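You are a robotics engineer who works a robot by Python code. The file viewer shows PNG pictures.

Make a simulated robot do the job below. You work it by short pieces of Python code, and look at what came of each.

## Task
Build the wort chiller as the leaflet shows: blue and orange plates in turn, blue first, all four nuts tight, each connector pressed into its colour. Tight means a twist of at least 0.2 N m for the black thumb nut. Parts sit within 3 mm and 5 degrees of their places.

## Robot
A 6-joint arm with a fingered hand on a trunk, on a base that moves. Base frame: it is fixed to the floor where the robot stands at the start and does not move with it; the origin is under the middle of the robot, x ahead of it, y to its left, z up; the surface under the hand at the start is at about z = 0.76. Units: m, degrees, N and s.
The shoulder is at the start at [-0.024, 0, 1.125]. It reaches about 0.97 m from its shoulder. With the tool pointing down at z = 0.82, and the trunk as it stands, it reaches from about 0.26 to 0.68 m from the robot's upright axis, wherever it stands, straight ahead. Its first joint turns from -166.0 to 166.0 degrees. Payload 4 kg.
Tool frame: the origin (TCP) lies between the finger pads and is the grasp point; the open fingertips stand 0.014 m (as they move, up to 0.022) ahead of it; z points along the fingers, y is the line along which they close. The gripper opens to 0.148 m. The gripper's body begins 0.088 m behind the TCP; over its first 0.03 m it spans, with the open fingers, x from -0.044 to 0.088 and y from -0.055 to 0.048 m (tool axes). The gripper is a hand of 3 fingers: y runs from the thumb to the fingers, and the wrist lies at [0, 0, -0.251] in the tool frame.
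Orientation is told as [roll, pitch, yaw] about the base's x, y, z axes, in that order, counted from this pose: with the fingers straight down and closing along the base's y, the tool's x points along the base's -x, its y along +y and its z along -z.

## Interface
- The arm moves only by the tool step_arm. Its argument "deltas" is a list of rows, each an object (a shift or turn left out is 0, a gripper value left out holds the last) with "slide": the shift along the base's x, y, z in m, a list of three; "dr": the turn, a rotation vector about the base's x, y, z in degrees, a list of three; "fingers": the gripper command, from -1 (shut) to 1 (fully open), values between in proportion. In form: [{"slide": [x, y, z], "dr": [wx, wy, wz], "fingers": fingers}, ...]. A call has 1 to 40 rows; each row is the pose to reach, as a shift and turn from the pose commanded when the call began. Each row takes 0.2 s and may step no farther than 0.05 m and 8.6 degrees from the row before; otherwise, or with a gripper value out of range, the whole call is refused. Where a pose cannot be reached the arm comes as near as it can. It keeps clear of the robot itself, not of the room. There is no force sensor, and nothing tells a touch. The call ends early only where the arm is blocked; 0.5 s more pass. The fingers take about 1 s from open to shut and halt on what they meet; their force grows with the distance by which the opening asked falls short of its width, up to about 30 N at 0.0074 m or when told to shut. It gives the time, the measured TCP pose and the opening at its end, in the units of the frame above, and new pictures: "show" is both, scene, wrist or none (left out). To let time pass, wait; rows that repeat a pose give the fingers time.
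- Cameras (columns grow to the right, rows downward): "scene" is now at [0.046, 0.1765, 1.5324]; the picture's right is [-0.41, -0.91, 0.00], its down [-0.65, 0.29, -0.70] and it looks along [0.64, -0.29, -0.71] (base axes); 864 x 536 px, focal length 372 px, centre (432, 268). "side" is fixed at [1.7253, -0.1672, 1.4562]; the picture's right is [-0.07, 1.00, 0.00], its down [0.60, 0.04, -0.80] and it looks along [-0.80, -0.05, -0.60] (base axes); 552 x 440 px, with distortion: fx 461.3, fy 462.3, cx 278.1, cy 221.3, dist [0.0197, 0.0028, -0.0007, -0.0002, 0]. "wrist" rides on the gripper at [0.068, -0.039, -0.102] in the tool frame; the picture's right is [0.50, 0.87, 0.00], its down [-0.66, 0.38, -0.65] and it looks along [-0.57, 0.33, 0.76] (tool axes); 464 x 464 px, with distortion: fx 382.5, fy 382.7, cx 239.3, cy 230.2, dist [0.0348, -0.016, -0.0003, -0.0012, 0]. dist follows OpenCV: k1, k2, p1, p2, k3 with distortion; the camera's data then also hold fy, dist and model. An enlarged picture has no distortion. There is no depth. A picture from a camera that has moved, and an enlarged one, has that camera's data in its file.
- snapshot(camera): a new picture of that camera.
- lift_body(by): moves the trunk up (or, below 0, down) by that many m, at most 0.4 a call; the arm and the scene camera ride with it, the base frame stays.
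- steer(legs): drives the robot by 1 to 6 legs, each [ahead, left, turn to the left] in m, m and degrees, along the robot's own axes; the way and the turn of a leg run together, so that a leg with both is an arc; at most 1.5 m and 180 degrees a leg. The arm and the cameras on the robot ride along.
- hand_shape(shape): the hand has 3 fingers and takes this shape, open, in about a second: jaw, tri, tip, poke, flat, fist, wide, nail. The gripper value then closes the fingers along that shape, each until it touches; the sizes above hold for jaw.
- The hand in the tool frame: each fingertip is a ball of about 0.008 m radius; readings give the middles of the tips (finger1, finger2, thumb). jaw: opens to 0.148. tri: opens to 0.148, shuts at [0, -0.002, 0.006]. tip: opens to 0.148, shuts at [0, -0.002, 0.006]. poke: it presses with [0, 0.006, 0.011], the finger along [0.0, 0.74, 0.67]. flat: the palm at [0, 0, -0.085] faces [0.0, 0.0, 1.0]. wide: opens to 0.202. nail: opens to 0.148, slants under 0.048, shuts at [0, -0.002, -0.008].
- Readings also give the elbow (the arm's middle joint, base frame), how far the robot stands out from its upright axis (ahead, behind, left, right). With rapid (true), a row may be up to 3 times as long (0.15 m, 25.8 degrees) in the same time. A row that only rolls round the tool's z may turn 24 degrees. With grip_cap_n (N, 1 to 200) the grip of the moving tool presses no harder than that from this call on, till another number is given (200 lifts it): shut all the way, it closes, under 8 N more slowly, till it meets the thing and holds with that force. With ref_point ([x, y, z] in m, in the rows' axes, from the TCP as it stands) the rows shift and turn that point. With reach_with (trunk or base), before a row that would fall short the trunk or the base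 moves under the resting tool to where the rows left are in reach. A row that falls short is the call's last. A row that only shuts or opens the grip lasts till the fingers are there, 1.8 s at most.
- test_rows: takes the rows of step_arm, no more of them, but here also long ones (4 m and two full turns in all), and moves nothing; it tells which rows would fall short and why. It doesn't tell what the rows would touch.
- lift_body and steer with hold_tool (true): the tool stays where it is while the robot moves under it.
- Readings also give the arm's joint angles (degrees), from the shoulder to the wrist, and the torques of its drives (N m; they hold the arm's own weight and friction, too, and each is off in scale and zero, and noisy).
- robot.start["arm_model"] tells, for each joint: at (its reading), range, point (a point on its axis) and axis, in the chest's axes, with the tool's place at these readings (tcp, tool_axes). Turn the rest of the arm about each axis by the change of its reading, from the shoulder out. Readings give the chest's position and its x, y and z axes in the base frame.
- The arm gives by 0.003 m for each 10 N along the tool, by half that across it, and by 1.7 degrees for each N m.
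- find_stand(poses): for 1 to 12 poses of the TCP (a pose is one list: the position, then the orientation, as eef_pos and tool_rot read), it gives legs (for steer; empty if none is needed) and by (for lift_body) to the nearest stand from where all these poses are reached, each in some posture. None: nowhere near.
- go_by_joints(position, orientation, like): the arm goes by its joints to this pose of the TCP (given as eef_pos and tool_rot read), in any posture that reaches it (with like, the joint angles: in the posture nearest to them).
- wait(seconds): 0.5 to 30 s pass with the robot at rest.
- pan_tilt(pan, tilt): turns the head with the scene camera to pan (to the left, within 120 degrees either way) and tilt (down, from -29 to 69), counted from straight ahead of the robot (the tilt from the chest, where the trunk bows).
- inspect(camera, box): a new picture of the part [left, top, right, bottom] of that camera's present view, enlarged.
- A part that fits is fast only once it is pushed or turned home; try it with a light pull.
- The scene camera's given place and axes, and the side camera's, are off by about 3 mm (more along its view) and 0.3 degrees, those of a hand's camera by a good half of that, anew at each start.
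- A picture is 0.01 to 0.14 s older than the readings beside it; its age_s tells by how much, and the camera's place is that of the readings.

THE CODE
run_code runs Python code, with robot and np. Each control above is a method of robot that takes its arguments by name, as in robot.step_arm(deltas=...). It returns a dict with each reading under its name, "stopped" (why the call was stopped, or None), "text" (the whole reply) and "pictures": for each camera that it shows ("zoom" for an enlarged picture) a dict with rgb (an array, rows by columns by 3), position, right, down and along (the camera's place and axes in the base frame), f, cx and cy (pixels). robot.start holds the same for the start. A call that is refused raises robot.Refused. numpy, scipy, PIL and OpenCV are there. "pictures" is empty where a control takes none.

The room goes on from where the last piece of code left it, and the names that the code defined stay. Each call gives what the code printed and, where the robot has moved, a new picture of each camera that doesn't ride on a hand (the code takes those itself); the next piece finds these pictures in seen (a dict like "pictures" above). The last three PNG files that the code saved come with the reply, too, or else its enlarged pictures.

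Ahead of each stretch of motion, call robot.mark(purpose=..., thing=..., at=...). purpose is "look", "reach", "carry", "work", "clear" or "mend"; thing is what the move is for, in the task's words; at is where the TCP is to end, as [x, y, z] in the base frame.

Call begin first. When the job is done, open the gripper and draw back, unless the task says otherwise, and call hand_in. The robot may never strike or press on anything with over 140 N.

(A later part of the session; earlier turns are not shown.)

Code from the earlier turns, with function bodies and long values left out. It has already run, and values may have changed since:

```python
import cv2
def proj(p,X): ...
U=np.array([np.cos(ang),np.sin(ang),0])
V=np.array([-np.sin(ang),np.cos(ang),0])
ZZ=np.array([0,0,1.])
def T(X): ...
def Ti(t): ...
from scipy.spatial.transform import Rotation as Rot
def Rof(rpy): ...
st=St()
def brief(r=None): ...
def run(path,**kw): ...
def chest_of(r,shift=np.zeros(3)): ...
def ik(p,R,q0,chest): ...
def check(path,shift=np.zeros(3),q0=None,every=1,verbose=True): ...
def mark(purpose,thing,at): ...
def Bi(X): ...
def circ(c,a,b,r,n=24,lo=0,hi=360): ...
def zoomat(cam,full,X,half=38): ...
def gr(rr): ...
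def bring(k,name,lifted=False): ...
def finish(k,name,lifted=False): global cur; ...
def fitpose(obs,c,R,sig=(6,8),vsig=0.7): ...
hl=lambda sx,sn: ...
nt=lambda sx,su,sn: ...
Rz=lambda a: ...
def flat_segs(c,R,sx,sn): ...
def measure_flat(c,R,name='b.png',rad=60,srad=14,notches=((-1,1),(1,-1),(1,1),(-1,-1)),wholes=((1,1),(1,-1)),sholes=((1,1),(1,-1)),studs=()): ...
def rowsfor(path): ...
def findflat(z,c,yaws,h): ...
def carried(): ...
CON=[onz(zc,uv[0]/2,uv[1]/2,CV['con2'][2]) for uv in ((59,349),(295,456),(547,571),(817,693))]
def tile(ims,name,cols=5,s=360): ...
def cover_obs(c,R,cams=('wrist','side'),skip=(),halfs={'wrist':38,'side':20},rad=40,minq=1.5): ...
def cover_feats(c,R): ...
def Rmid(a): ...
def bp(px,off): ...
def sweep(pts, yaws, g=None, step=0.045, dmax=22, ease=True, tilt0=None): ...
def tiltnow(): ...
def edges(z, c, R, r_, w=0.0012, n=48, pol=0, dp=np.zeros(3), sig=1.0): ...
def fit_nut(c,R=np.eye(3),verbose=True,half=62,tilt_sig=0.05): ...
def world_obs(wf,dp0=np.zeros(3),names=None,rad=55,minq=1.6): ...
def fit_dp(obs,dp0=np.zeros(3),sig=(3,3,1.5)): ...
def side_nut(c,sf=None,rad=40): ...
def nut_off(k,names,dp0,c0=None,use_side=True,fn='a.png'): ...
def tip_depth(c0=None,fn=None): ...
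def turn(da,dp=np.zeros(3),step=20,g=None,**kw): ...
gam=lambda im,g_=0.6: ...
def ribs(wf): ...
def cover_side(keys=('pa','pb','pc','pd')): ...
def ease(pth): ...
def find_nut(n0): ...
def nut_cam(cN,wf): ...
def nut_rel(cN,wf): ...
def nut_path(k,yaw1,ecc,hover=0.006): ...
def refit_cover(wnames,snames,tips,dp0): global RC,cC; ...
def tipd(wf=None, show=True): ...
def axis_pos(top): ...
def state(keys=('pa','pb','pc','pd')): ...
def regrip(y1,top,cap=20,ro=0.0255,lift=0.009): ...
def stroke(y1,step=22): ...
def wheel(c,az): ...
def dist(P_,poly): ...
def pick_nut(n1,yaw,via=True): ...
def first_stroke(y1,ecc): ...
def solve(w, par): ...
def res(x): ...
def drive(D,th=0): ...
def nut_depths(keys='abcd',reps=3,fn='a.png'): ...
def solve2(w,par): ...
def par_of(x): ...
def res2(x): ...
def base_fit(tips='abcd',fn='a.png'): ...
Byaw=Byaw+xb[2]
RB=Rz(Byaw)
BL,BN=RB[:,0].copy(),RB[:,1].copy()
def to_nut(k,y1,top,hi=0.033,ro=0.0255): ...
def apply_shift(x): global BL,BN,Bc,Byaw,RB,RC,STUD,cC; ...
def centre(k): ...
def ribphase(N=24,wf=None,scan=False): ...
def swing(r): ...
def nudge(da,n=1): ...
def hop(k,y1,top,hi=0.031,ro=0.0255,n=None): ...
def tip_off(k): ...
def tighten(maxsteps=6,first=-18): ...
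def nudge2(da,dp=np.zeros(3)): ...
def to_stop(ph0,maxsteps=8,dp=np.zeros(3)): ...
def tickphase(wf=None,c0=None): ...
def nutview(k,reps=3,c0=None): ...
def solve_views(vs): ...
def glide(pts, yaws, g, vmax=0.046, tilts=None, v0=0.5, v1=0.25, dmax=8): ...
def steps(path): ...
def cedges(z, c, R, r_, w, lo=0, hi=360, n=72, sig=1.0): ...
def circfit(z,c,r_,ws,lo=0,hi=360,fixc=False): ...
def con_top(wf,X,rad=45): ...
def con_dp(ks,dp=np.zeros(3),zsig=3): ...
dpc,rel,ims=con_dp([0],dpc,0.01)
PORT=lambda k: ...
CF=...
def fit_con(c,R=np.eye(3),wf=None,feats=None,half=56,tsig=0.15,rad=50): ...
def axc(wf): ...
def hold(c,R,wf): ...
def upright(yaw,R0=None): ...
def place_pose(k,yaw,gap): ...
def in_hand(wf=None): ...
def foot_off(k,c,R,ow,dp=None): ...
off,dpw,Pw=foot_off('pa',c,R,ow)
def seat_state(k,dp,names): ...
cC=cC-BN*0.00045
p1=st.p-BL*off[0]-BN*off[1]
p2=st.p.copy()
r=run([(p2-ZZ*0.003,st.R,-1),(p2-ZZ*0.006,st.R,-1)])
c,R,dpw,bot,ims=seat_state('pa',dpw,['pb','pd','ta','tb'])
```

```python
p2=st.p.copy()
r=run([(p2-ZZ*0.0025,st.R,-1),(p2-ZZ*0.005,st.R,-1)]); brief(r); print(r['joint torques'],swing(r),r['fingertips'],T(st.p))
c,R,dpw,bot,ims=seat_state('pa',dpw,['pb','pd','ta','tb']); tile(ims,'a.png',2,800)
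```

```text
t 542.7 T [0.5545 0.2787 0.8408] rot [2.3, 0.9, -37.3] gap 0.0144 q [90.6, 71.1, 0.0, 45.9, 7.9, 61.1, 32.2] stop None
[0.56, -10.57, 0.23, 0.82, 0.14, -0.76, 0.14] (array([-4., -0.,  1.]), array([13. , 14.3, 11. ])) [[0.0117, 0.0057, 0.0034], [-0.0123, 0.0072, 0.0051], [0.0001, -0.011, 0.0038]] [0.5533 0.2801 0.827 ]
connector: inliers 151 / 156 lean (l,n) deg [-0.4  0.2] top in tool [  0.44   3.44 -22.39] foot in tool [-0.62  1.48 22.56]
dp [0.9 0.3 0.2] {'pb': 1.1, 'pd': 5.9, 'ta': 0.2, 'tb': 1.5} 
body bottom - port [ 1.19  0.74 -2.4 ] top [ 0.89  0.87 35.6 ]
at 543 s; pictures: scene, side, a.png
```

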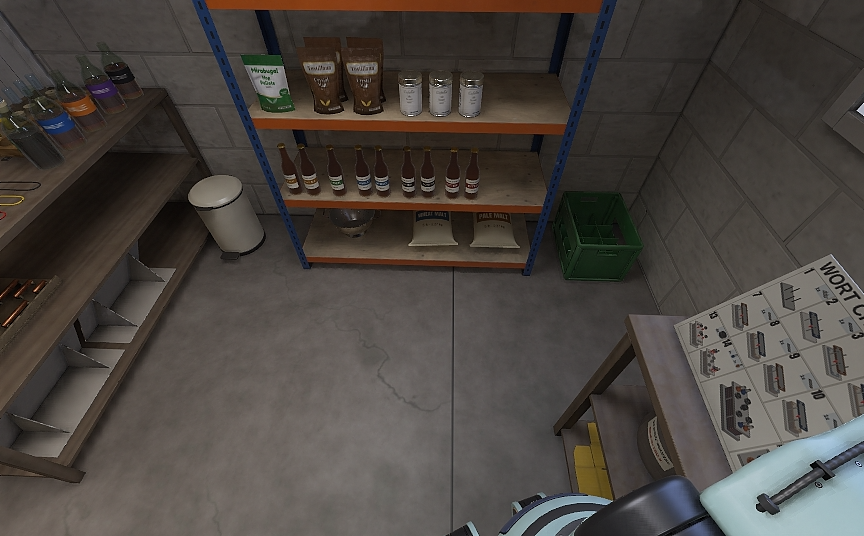

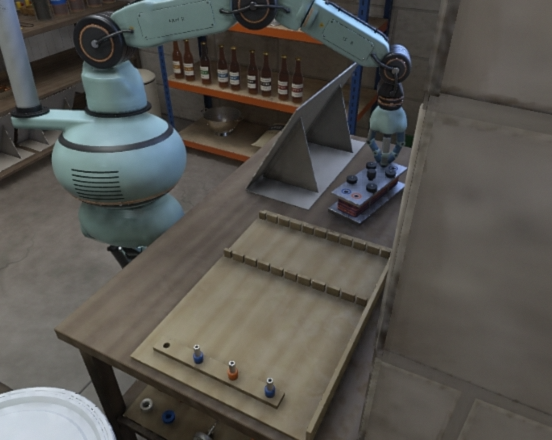

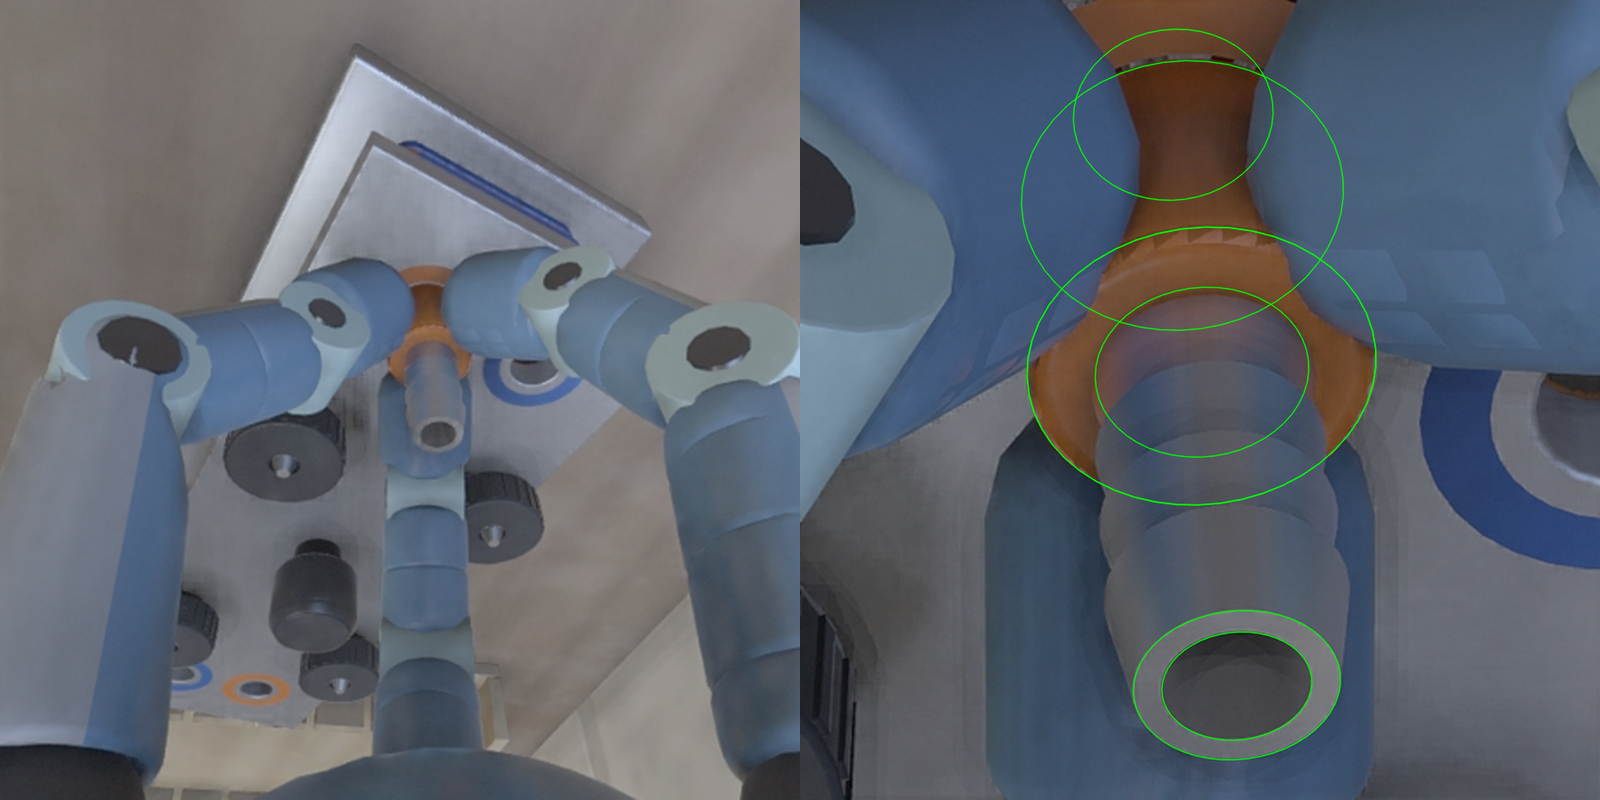

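```python
p2=st.p.copy(); pz=lambda z_:np.r_[p2[:2],z_]
mark('work','orange connector',pz(0.843))
r=run([(pz(0.836),st.R,-1),(pz(0.8432),st.R,-1)]); brief(r); print(r['joint torques'],swing(r),r['fingertips'],T(st.p))
c,R,dpw,bot,ims=seat_state('pa',dpw,['pb','pd','ta','tb']); tile(ims,'a.png',2,800)
```

```text
t 543.4 T [0.5549 0.2785 0.8428] rot [1.8, 0.5, -37.4] gap 0.0144 q [90.6, 70.5, 0.0, 46.5, 7.9, 61.5, 32.3] stop None
[1.95, -29.35, 0.16, -6.53, 0.5, 0.38, 0.07] (array([-4., -0.,  2.]), array([13.4, 14.3, 10.8])) [[0.0121, 0.0058, 0.0056], [-0.0123, 0.0072, 0.0051], [0.0004, -0.0108, 0.004]] [0.5533 0.2801 0.8432]
connector: inliers 145 / 153 lean (l,n) deg [-0.2 -0. ] top in tool [  0.34   3.3  -21.2 ] foot in tool [-0.22  1.91 23.77]
dp [ 0.4  0.7 -0. ] {'pb': 0.9, 'pd': 6.8, 'ta': 0.6, 'tb': 1.0} 
body bottom - port [ 0.96  0.49 -2.01] top [ 0.82  0.47 35.99]
at 543 s; pictures: scene, side, a.png
```

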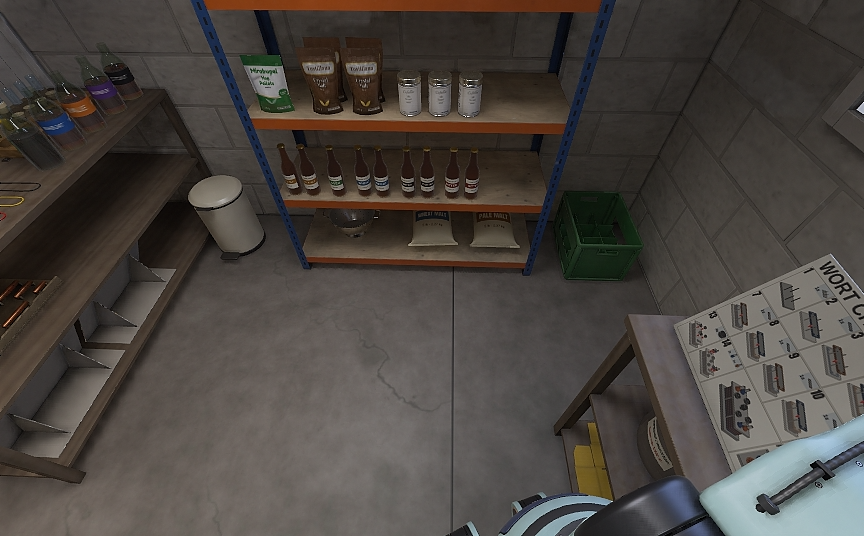

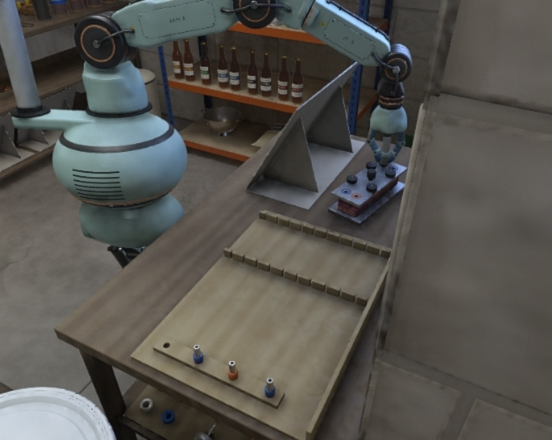

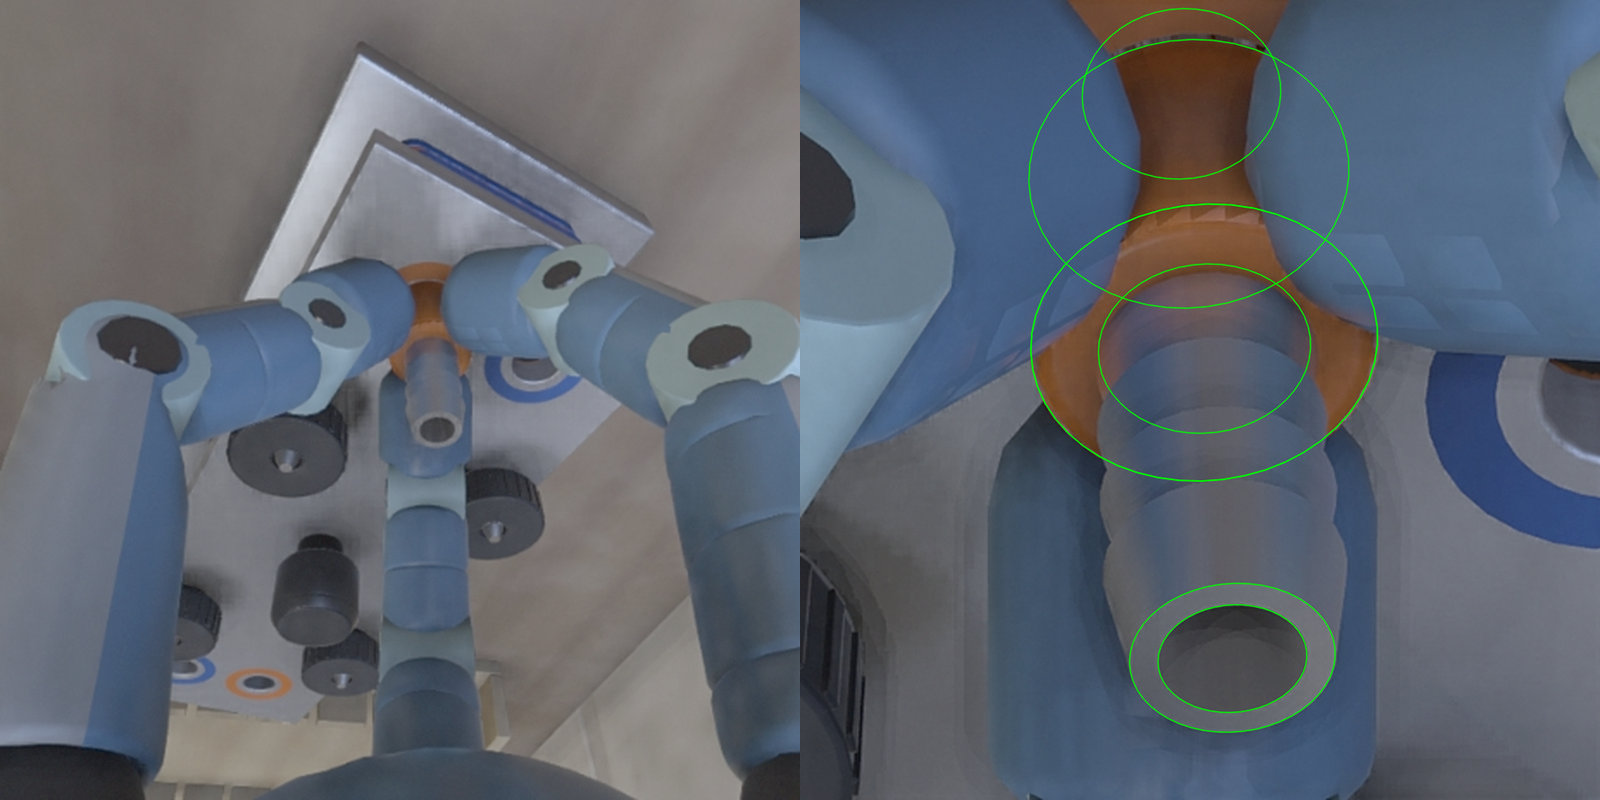

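```python
SH=np.array([0.803,-0.377])
def lean(X,deg,sh=None):
    sh=SH if sh is None else sh; d=Ti(np.r_[T(X)[:2]-sh,0]); d/=np.linalg.norm(d); return -np.cross(ZZ,d)*np.radians(deg)
def RT(yaw,tv): return Rot.from_rotvec(tv).as_matrix()@Rof([0,0,yaw])
for nm,X,yaw,zs_ in (('pb',PORT('pb'),Byaw-60,(0.826,0.86,0.90)),('blue',CON[1],Byaw-120,(0.796,0.836))):
    for deg in (0,2,3,4):
        out=[]
        for z_ in zs_:
            p_=np.r_[X[:2],z_]; R_=RT(yaw,lean(X,deg)); t=robot.test_rows(deltas=rowsfor([(st.p+ZZ*0.05,st.R,st.g),(p_,R_,st.g)]))['text'].split('\n')[0][:60]
            q,e=ik(p_,R_,np.array(st.r['joint angles']),chest_of(st.r,np.zeros(3))); out.append((z_,t,round(q[3]),round(e,4)))
        print(nm,deg,out)
```

```text
pb 0 [(0.826, 'every row is in reach', 12, np.float64(0.0115)), (0.86, 'every row is in reach', 12, np.float64(0.006)), (0.9, 'every row is in reach', 12, np.float64(0.0071))]
pb 2 [(0.826, 'every row is in reach', 26, np.float64(0.0)), (0.86, 'every row is in reach', 28, np.float64(0.0)), (0.9, 'every row is in reach', 28, np.float64(0.0))]
pb 3 [(0.826, 'every row is in reach', 31, np.float64(0.0)), (0.86, 'every row is in reach', 33, np.float64(0.0)), (0.9, 'every row is in reach', 32, np.float64(0.0))]
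pb 4 [(0.826, 'every row is in reach', 35, np.float64(0.0)), (0.86, 'every row is in reach', 36, np.float64(0.0)), (0.9, 'every row is in reach', 36, np.float64(0.0))]
blue 0 [(0.796, 'every row is in reach', 12, np.float64(0.0053)), (0.836, 'every row is in reach', 20, np.float64(0.0))]
blue 2 [(0.796, 'every row is in reach', 28, np.float64(0.0)), (0.836, 'every row is in reach', 32, np.float64(0.0))]
blue 3 [(0.796, 'every row is in reach', 33, np.float64(0.0)), (0.836, 'every row is in reach', 35, np.float64(0.0))]
blue 4 [(0.796, 'every row is in reach', 36, np.float64(0.0)), (0.836, 'every row is in reach', 39, np.float64(0.0))]
at 543 s; pictures: scene, side
```

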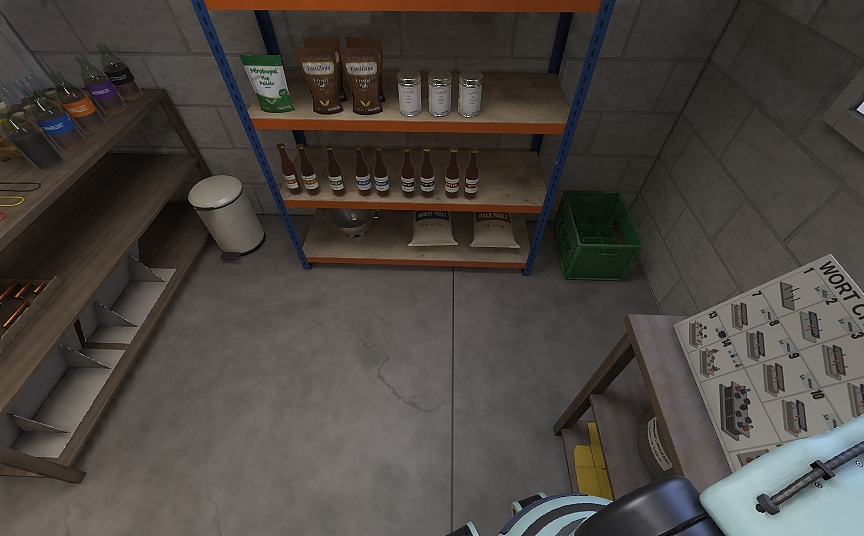

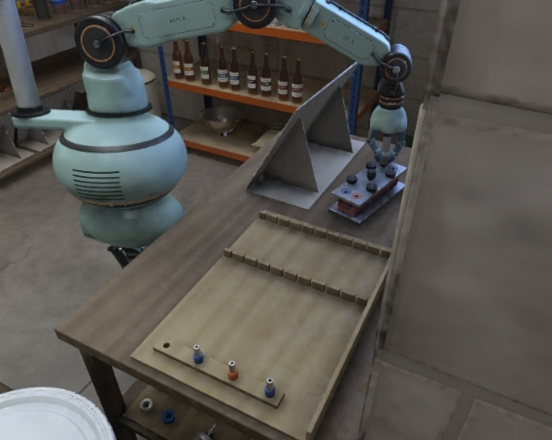

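```python
def to_con(k,yaw1,deg,sh=None,via=None,corr=(-0.0013,0.003)):
    g_=gr(0.021); s0=st.p.copy(); y0=st.yaw; tv0=Rot.from_matrix(st.R@Rof([0,0,y0]).T).as_rotvec(); tv1=lean(CON[k],deg,sh) if deg else np.zeros(3)
    hov=CON[k]+ZZ*0.022+U*corr[0]+V*corr[1]
    up=[(s0-ZZ*0.001,st.R,g_),(s0+ZZ*0.012,st.R,g_),(s0+ZZ*0.036,st.R,g_)]
    a=T(s0); b=T(hov); mid=lambda f,z_,dv=0:Ti([a[0]+(b[0]-a[0])*f,a[1]+(b[1]-a[1])*f+dv,z_])
    pts=[s0+ZZ*0.036,mid(0.02,0.90),mid(0.3,0.912,-0.01),mid(0.72,0.895,-0.02),mid(0.96,0.862,-0.003),hov]; fr=np.array([0,0.02,0.3,0.75,0.98,1])
    return up+glide(pts,y0+(yaw1-y0)*fr,g_,tilts=[tv0*(1-f)+tv1*f for f in fr],v0=0.6),hov
yp=Byaw-120; pathA,hov=to_con(1,yp,3.5); print(steps(pathA),len(pathA)); q=check(pathA,every=3)
mark('clear','orange connector',pathA[2][0]); r=run(pathA[:2])
mark('reach','blue connector',CON[1]-ZZ*0.02); r=run(pathA[2:],rapid=steps(pathA[2:])[0]>0.05 or steps(pathA[2:])[1]>8.5); st.yaw=yp; brief(r); print(r['joint torques'],r['fingertips'])
wf=robot.snapshot(camera='wrist')['pictures']['wrist']; sf=robot.snapshot(camera='side')['pictures']['side']
dpc,rel,ims=con_dp([1,2],dpc)
tile([gam(wf['rgb']),gam(zoomat('side',sf,PORT('pa')+ZZ*0.015,14)['rgb'],0.7)]+ims,'a.png',4,480)
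```

```text
(np.float64(0.0474), np.float64(7.5)) 22
0 [0.5533 0.2801 0.8422] [90. 71. 45.  8. 62. 32.] err 0.0000 forearm 0.070 hand 0.110
3 [0.5681 0.2779 0.9001] [92. 65. 49.  8. 65. 34.] err 0.0000 forearm 0.115 hand 0.105
6 [0.6899 0.2544 0.9108] [102.  54.  71.   8.  55.  44.] err 0.0000 forearm 0.123 hand 0.081
9 [0.8221 0.2284 0.9113] [114.  50.  82.   8.  49.  53.] err 0.0000 forearm 0.119 hand 0.069
12 [0.9483 0.2032 0.9051] [126.  51.  84.   8.  47.  63.] err 0.0000 forearm 0.174 hand 0.147
15 [1.0745 0.1845 0.8947] [138.  56.  78.   6.  48.  75.] err 0.0000 forearm 0.261 hand 0.262
18 [1.2055 0.1781 0.8745] [148.  69.  57.   5.  57.  87.] err 0.0000 forearm 0.330 hand 0.388
21 [1.2732 0.1756 0.8364] [152.  83.  36.   4.  65.  93.] err 0.0000 forearm 0.332 hand 0.447
t 548.8 T [1.274  0.1765 0.8381] rot [0.1, 3.3, -157.3] gap 0.0258 q [152.1, 83.7, 0.0, 33.5, 3.5, 66.3, 92.9] stop None
[1.72, -28.8, 0.6, -6.44, -0.05, -0.18, 0.06] [[0.018, 0.0105, 0.0052], [-0.0184, 0.0099, 0.0059], [0.0007, -0.0217, 0.0056]]
1 [1.2751 0.1728 0.8141] r 3.192
Traceback (most recent call last):
  File "code218", line 12, in <module>
    dpc,rel,ims=con_dp([1,2],dpc)
                ~~~~~~^^^^^^^^^^^
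  File "code205", line 7, in con_dp
    z,c1,r1,im=con_top(wf,CON[k]-dp,60); obs.append((z,CON[k],pin(z,c1))); ims.append(im); print(k,T(c1),'r %.3f'%(r1*1e3))
               ~~~~~~~^^^^^^^^^^^^^^^^^
  File "code205", line 2, in con_top
    z=zoomat('wrist',wf,X,39); d,q_,uvs=match(z,[circ(X,U,V,0.00442),circ(X,U,V,0.0032)],rad=rad); uv=pin(z,X)+d; c=onz(z,uv[0],uv[1],X[2])
                                        ~~~~~^^^^^^^^^^^^^^^^^^^^^^^^^^^^^^^^^^^^^^^^^^^^^^^^^^^^
  File "code37", line 5, in match
    I=cv2.GaussianBlur(z['rgb'].astype(np.float32),(0,0),sig); I=np.sqrt(I+4)*16
                       ~^^^^^^^
TypeError: 'NoneType' object is not subscriptable
at 549 s; pictures: scene, side, 2577_zoom.png
```

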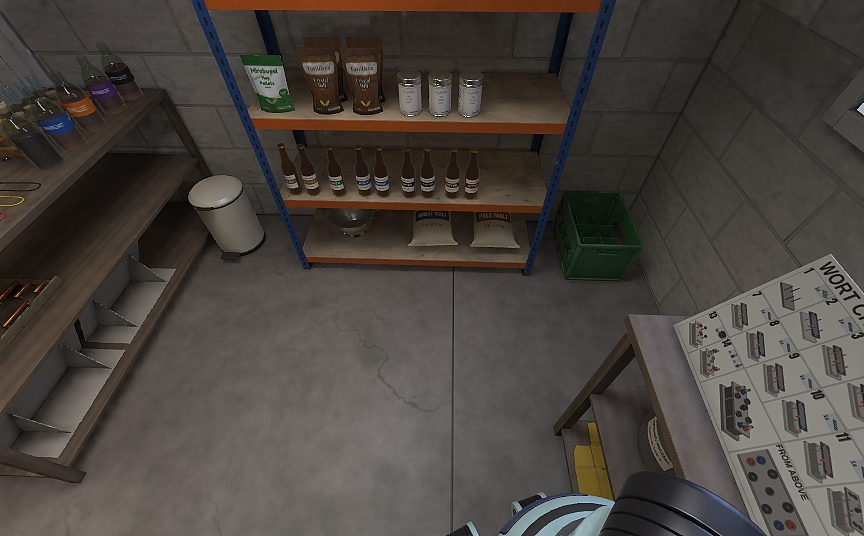

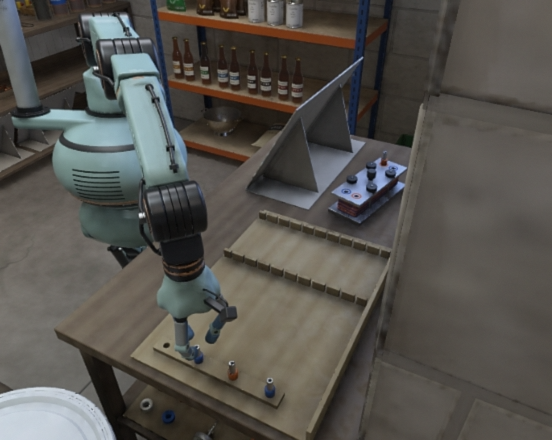

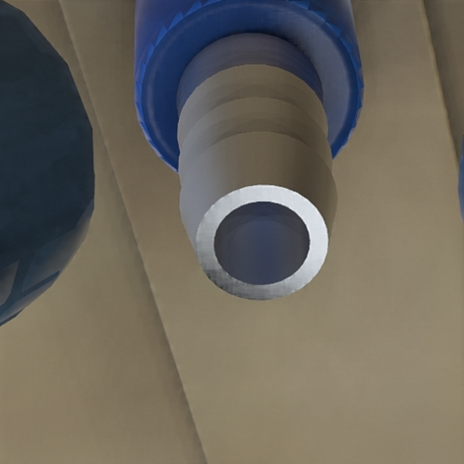

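```python
dpc,rel,ims=con_dp([1],dpc,0.01)
zs=zoomat('side',sf,PORT('pa')+ZZ*0.015,14); im_=cv2.resize(gam(zs['rgb'],0.7),None,fx=2,fy=2,interpolation=cv2.INTER_CUBIC)
for h,r_ in [(0.037,0.00442),(0,0.0085),(0,0.0125)]: cv2.polylines(im_,[np.int32((proj(zs,circ(PORT('pa')+ZZ*h,BL,BN,r_,48))*2+.5)*8)],False,(0,255,0),1,cv2.LINE_AA,3)
tile([gam(wf['rgb']),im_,gam(zs['rgb'],0.7)],'a.png',3,640)
```

```text
1 [1.2751 0.1728 0.8141] r 3.192
dp (T) [-0.61 -0.26  0.23] res [-0.  0.  0.] top rel TCP (T) [  0.4   -3.44 -21.84]
at 549 s; pictures: a.png
```

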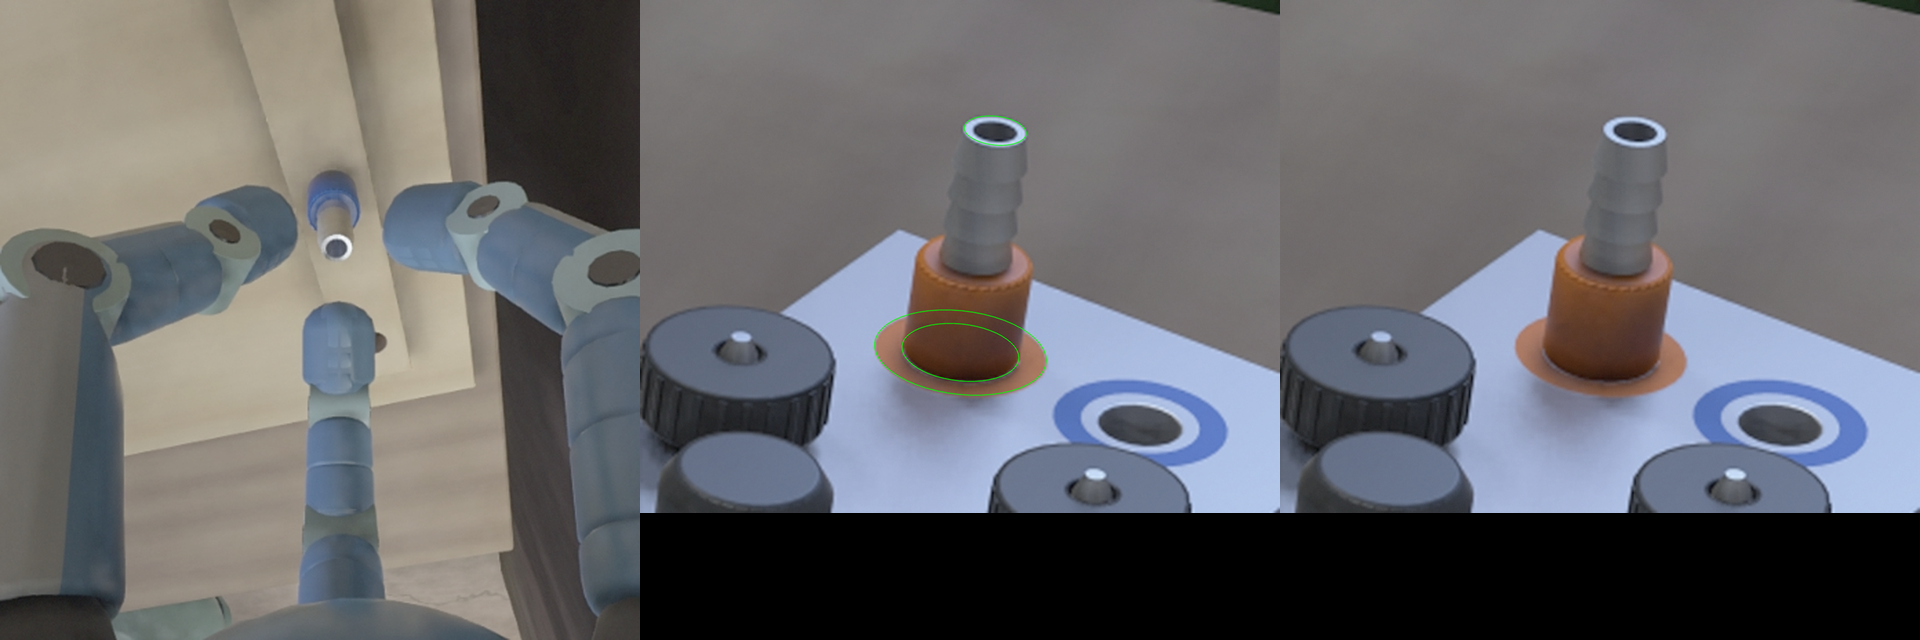

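```python
CF=[(h*0.988,r_*0.988,lo,hi,n) for h,r_,lo,hi,n in CF]; HL=0.045
pg=st.p+np.r_[rel[:2],rel[2]-0.022+0.003]-(st.R[:,2]*0.0057)*np.array([1,1,0])
mark('reach','blue connector',pg)
r=run([(pg+ZZ*0.028,st.R,st.g),(pg+ZZ*0.008,st.R,st.g),(pg,st.R,st.g)]); brief(r); print(r['joint torques'])
dpc,rel,ims=con_dp([1],dpc,0.01)
wf=robot.snapshot(camera='wrist')['pictures']['wrist']; sf=robot.snapshot(camera='side')['pictures']['side']
tile([gam(wf['rgb']),gam(zoomat('side',sf,CON[1]-ZZ*0.018,25)['rgb'])]+ims,'a.png',3,620)
```

```text
t 549.7 T [1.2741 0.1718 0.7974] rot [0.1, 3.3, -157.3] gap 0.0258 q [152.1, 86.5, 0.0, 34.5, 3.6, 62.4, 92.6] stop None
[1.61, -28.72, 0.32, -6.29, 0.09, -0.19, 0.04]
1 [1.2754 0.1741 0.8141] r 3.210
dp (T) [-0.92 -1.58  0.23] res [0. 0. 0.] top rel TCP (T) [ 0.72  2.08 19.63]
at 550 s; pictures: scene, side, a.png
```

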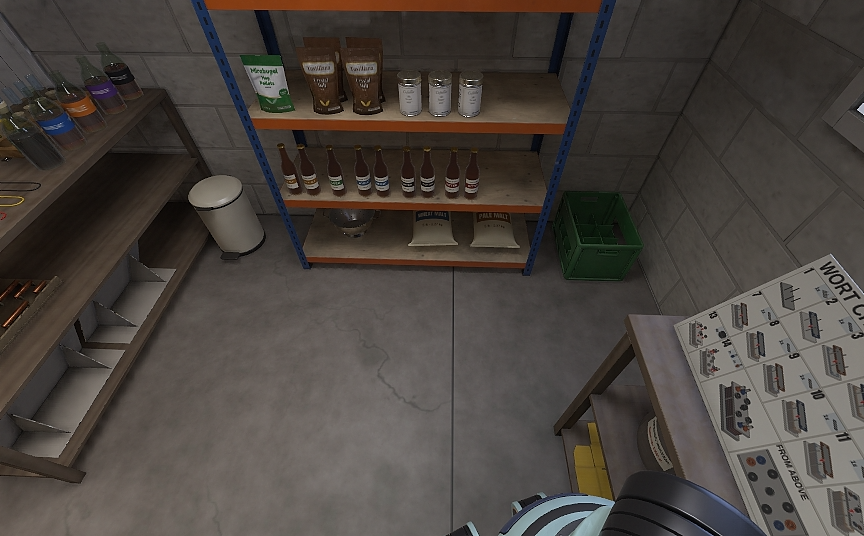

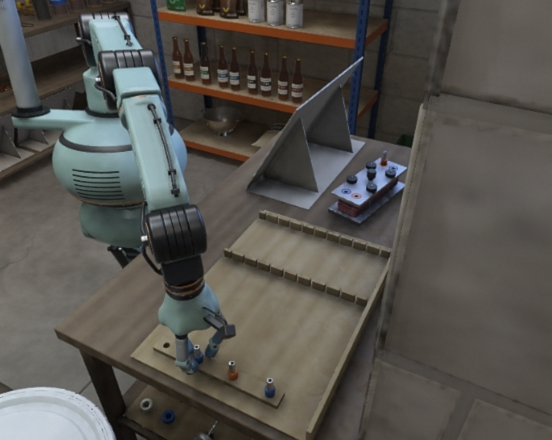

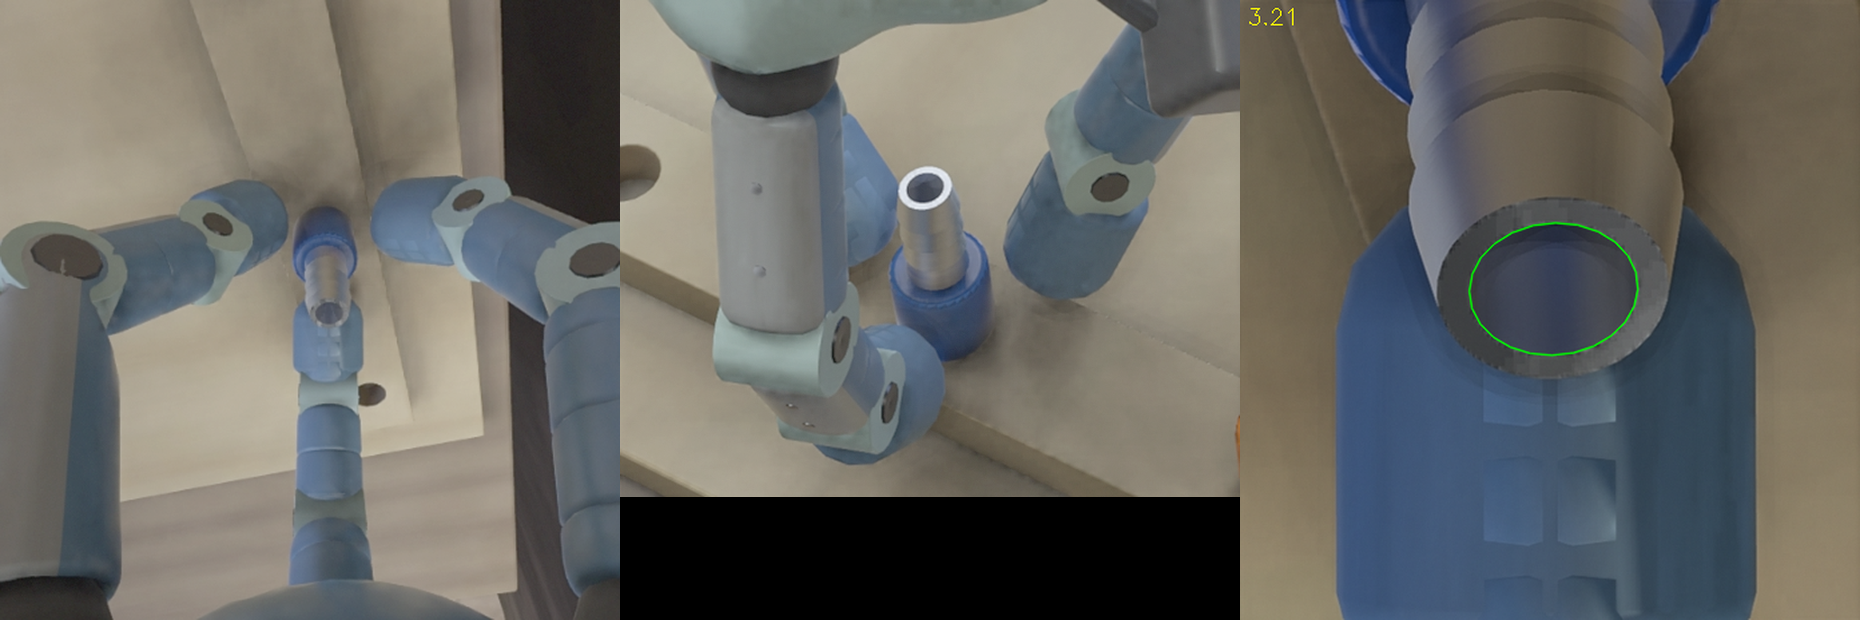

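```python
pg=st.p+U*0.0004+V*0.0015+ZZ*0.0005
r=run([(pg,st.R,st.g),(pg,st.R,-1)],grip_cap_n=14); print('shut',r['finger_gap'],swing(r),r['fingertips'],r['joint torques'])
mark('carry','blue connector',PORT('pb')+ZZ*0.02)
r=run([(pg+ZZ*0.005,st.R,-1),(pg+ZZ*0.013,st.R,-1),(pg+ZZ*0.022,st.R,-1)]); brief(r); print(swing(r),r['fingertips'],r['joint torques'])
wf=robot.snapshot(camera='wrist')['pictures']['wrist']
c,R,im,wf=fit_con(axc(wf)+ZZ*0.019); c,R,im,wf=fit_con(c,R); hold(c,R,wf)
tile([gam(wf['rgb']),im],'a.png',2,800)
yw=Byaw-60; pe,R1,tv=place_pose('pb',yw,0.007); print(T(pe),np.degrees(tv),np.degrees(lean(PORT('pb'),3.5)))
```

```text
shut 0.0126 (array([ 1., -4.,  2.]), array([14.5, 13.9, 14. ])) [[0.0124, 0.0075, 0.0047], [-0.0116, 0.0077, 0.0064], [0.0006, -0.014, 0.0056]] [2.08, -28.91, 0.32, -7.27, -0.15, -0.21, 0.07]
t 552.2 T [1.2753 0.1726 0.8202] rot [0.1, 3.5, -157.3] gap 0.0121 q [152.2, 84.6, 0.0, 34.6, 3.5, 64.1, 92.6] stop None
(array([-1., -4.,  2.]), array([14.2, 13.9, 14. ])) [[0.0124, 0.007, 0.0051], [-0.0116, 0.0077, 0.0064], [0.0006, -0.014, 0.0056]] [1.56, -28.09, 0.41, -7.18, 0.02, -0.05, 0.12]
connector: inliers 142 / 166 lean (l,n) deg [-1.5 -0.9] top in tool [  2.67   0.26 -19.51] foot in tool [ 1.1   0.82 25.46]
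connector: inliers 144 / 167 lean (l,n) deg [-1.5 -0.8] top in tool [  2.76   0.2  -19.63] foot in tool [ 1.16  0.8  25.33]
[0.5618 0.3078 0.8561] [ 2.1107  0.5087 -0.    ] [ 3.493  -0.2211 -0.    ]
at 552 s; pictures: scene, side, a.png
```

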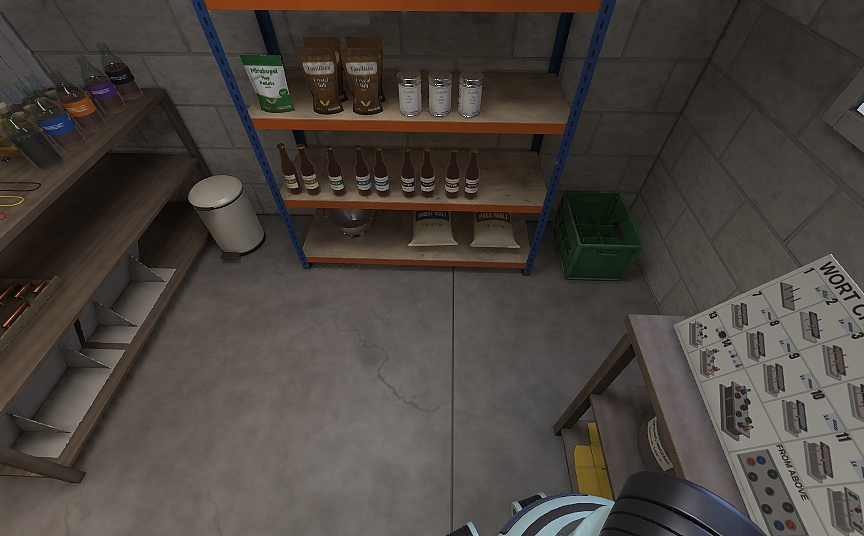

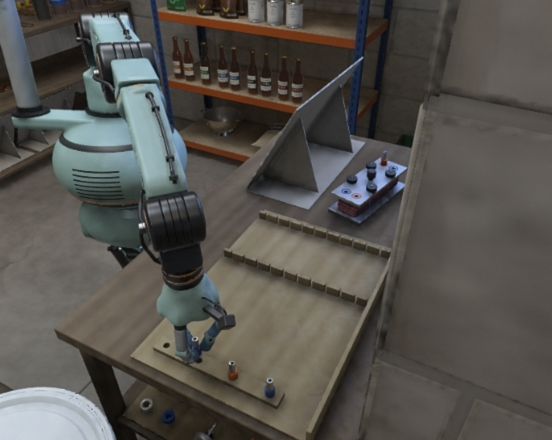

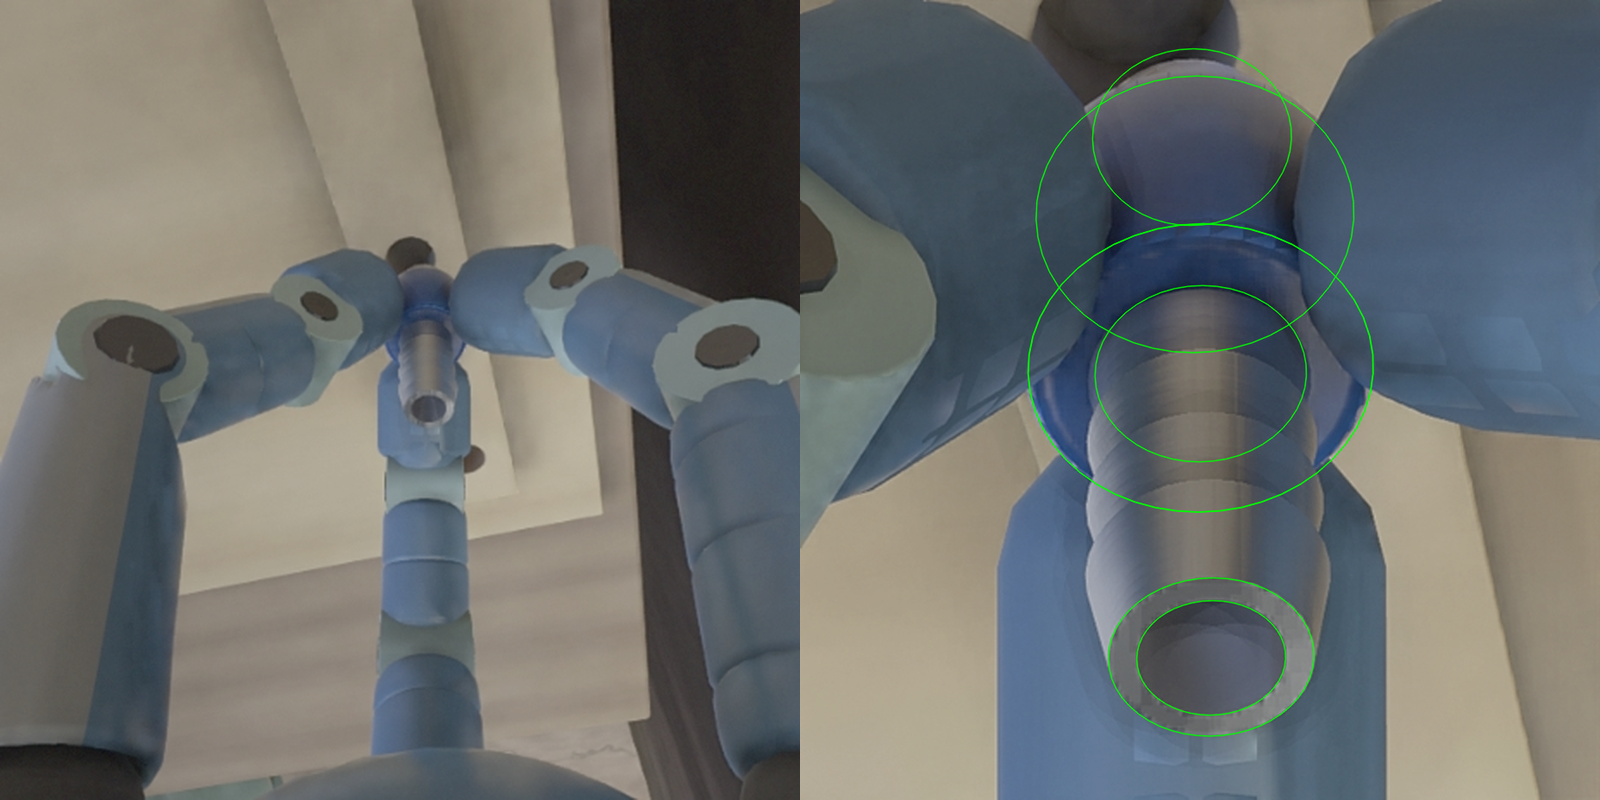

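```python
def carry(k,yw,gap=0.007,extra=np.zeros(3),zhi=0.905,corr=(0,0)):
    R1,tv=upright(yw); tv=tv+extra; R1=RT(yw,tv); pe=PORT(k)+ZZ*(gap-0.001)-R1@(st.ctop-st.cax*HL)+BL*corr[0]+BN*corr[1]
    s0=st.p.copy(); y0=st.yaw; tv0=Rot.from_matrix(st.R@Rof([0,0,y0]).T).as_rotvec(); a=T(s0); b=T(pe); mid=lambda f,z_,dv=0:Ti([a[0]+(b[0]-a[0])*f,a[1]+(b[1]-a[1])*f+dv,z_])
    pts=[s0,mid(0.03,0.856,-0.003),mid(0.3,zhi-0.008,-0.022),mid(0.75,zhi,-0.012),np.r_[(pe+BL*0.028)[:2],zhi-0.008],pe+ZZ*0.02+BL*0.002,pe]; fr=np.array([0,0.03,0.33,0.8,0.99,1,1])
    return glide(pts,y0+(yw-y0)*fr,-1,tilts=[tv0*(1-f)+tv*f for f in fr]),pe
pathB,pe=carry('pb',yw,extra=lean(PORT('pb'),0.3),corr=(0,0.0007)); print(steps(pathB),len(pathB)); q=check(pathB,every=3)
for p_,R_,_ in pathB[-7:]: print(np.round(Bi(p_+R_@(st.ctop-st.cax*HL))*1e3,1))
r=run(pathB); st.yaw=yw; brief(r); print(r['joint torques'],swing(r))
c,R,im,wf=in_hand()
ow,ims=world_obs(wf,dpw,names=['pb','pc','pd','ta','tb','tc','td'],rad=60)
off,dpw,Pw=foot_off('pb',c,R,ow,dpw)
tile([gam(wf['rgb']),im],'a.png',2,800); tile(ims,'b.png',4,450)
```

```text
(np.float64(0.0468), np.float64(3.9)) 20
0 [1.2645 0.1737 0.8397] [152.  80.  40.   4.  63.  92.] err 0.0000 forearm 0.335 hand 0.439
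3 [1.159 0.181 0.886] [144.  64.  66.   6.  54.  87.] err 0.0000 forearm 0.313 hand 0.345
6 [1.027  0.1969 0.8985] [133.  55.  79.   7.  48.  85.] err 0.0000 forearm 0.230 hand 0.220
9 [0.903  0.2224 0.9028] [121.  53.  81.   9.  48.  85.] err 0.0000 forearm 0.151 hand 0.120
12 [0.779  0.2527 0.9049] [110.  54.  74.  10.  52.  86.] err 0.0000 forearm 0.119 hand 0.080
15 [0.6529 0.2843 0.9028] [99. 61. 58.  9. 60. 88.] err 0.0000 forearm 0.126 hand 0.111
18 [0.5625 0.3077 0.8675] [93. 76. 30.  9. 71. 91.] err 0.0000 forearm 0.081 hand 0.137
19 [0.5619 0.3078 0.8561] [92. 78. 30.  9. 71. 91.] err 0.0000 forearm 0.071 hand 0.137
[ 94.1  14.3 105.6]
[ 50.4  14.1 105. ]
[  6.2  14.3 103.4]
[-35.8  14.6 100.3]
[-74.7  14.7  90.8]
[-87.4  14.7  68. ]
[-88.1  14.7  56.6]
t 556.8 T [0.5632 0.3049 0.8589] rot [-0.7, 2.5, -97.5] gap 0.0124 q [92.5, 75.4, 0.0, 33.8, 8.6, 68.8, 91.2] stop None
[3.56, -28.67, 0.56, -6.85, 0.08, -0.17, 0.02] (array([-3., -3.,  2.]), array([15.6, 13.4, 14. ]))
connector: inliers 150 / 161 lean (l,n) deg [ 0.4 -1. ] top in tool [  3.69  -0.51 -20.38] foot in tool [ 2.57  0.18 24.6 ]
dp [-0.5 -1.2 -0.5] {'pb': 2.2, 'pc': 3.7, 'pd': 4.3, 'ta': 2.4, 'tb': 0.3, 'tc': 3.5, 'td': 2.6} 
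foot - port (l,n,z) mm [-1.01 -1.96  7.36] port direct vs model [0.06 0.16 0.  ]
at 557 s; pictures: scene, side, a.png, b.png
```

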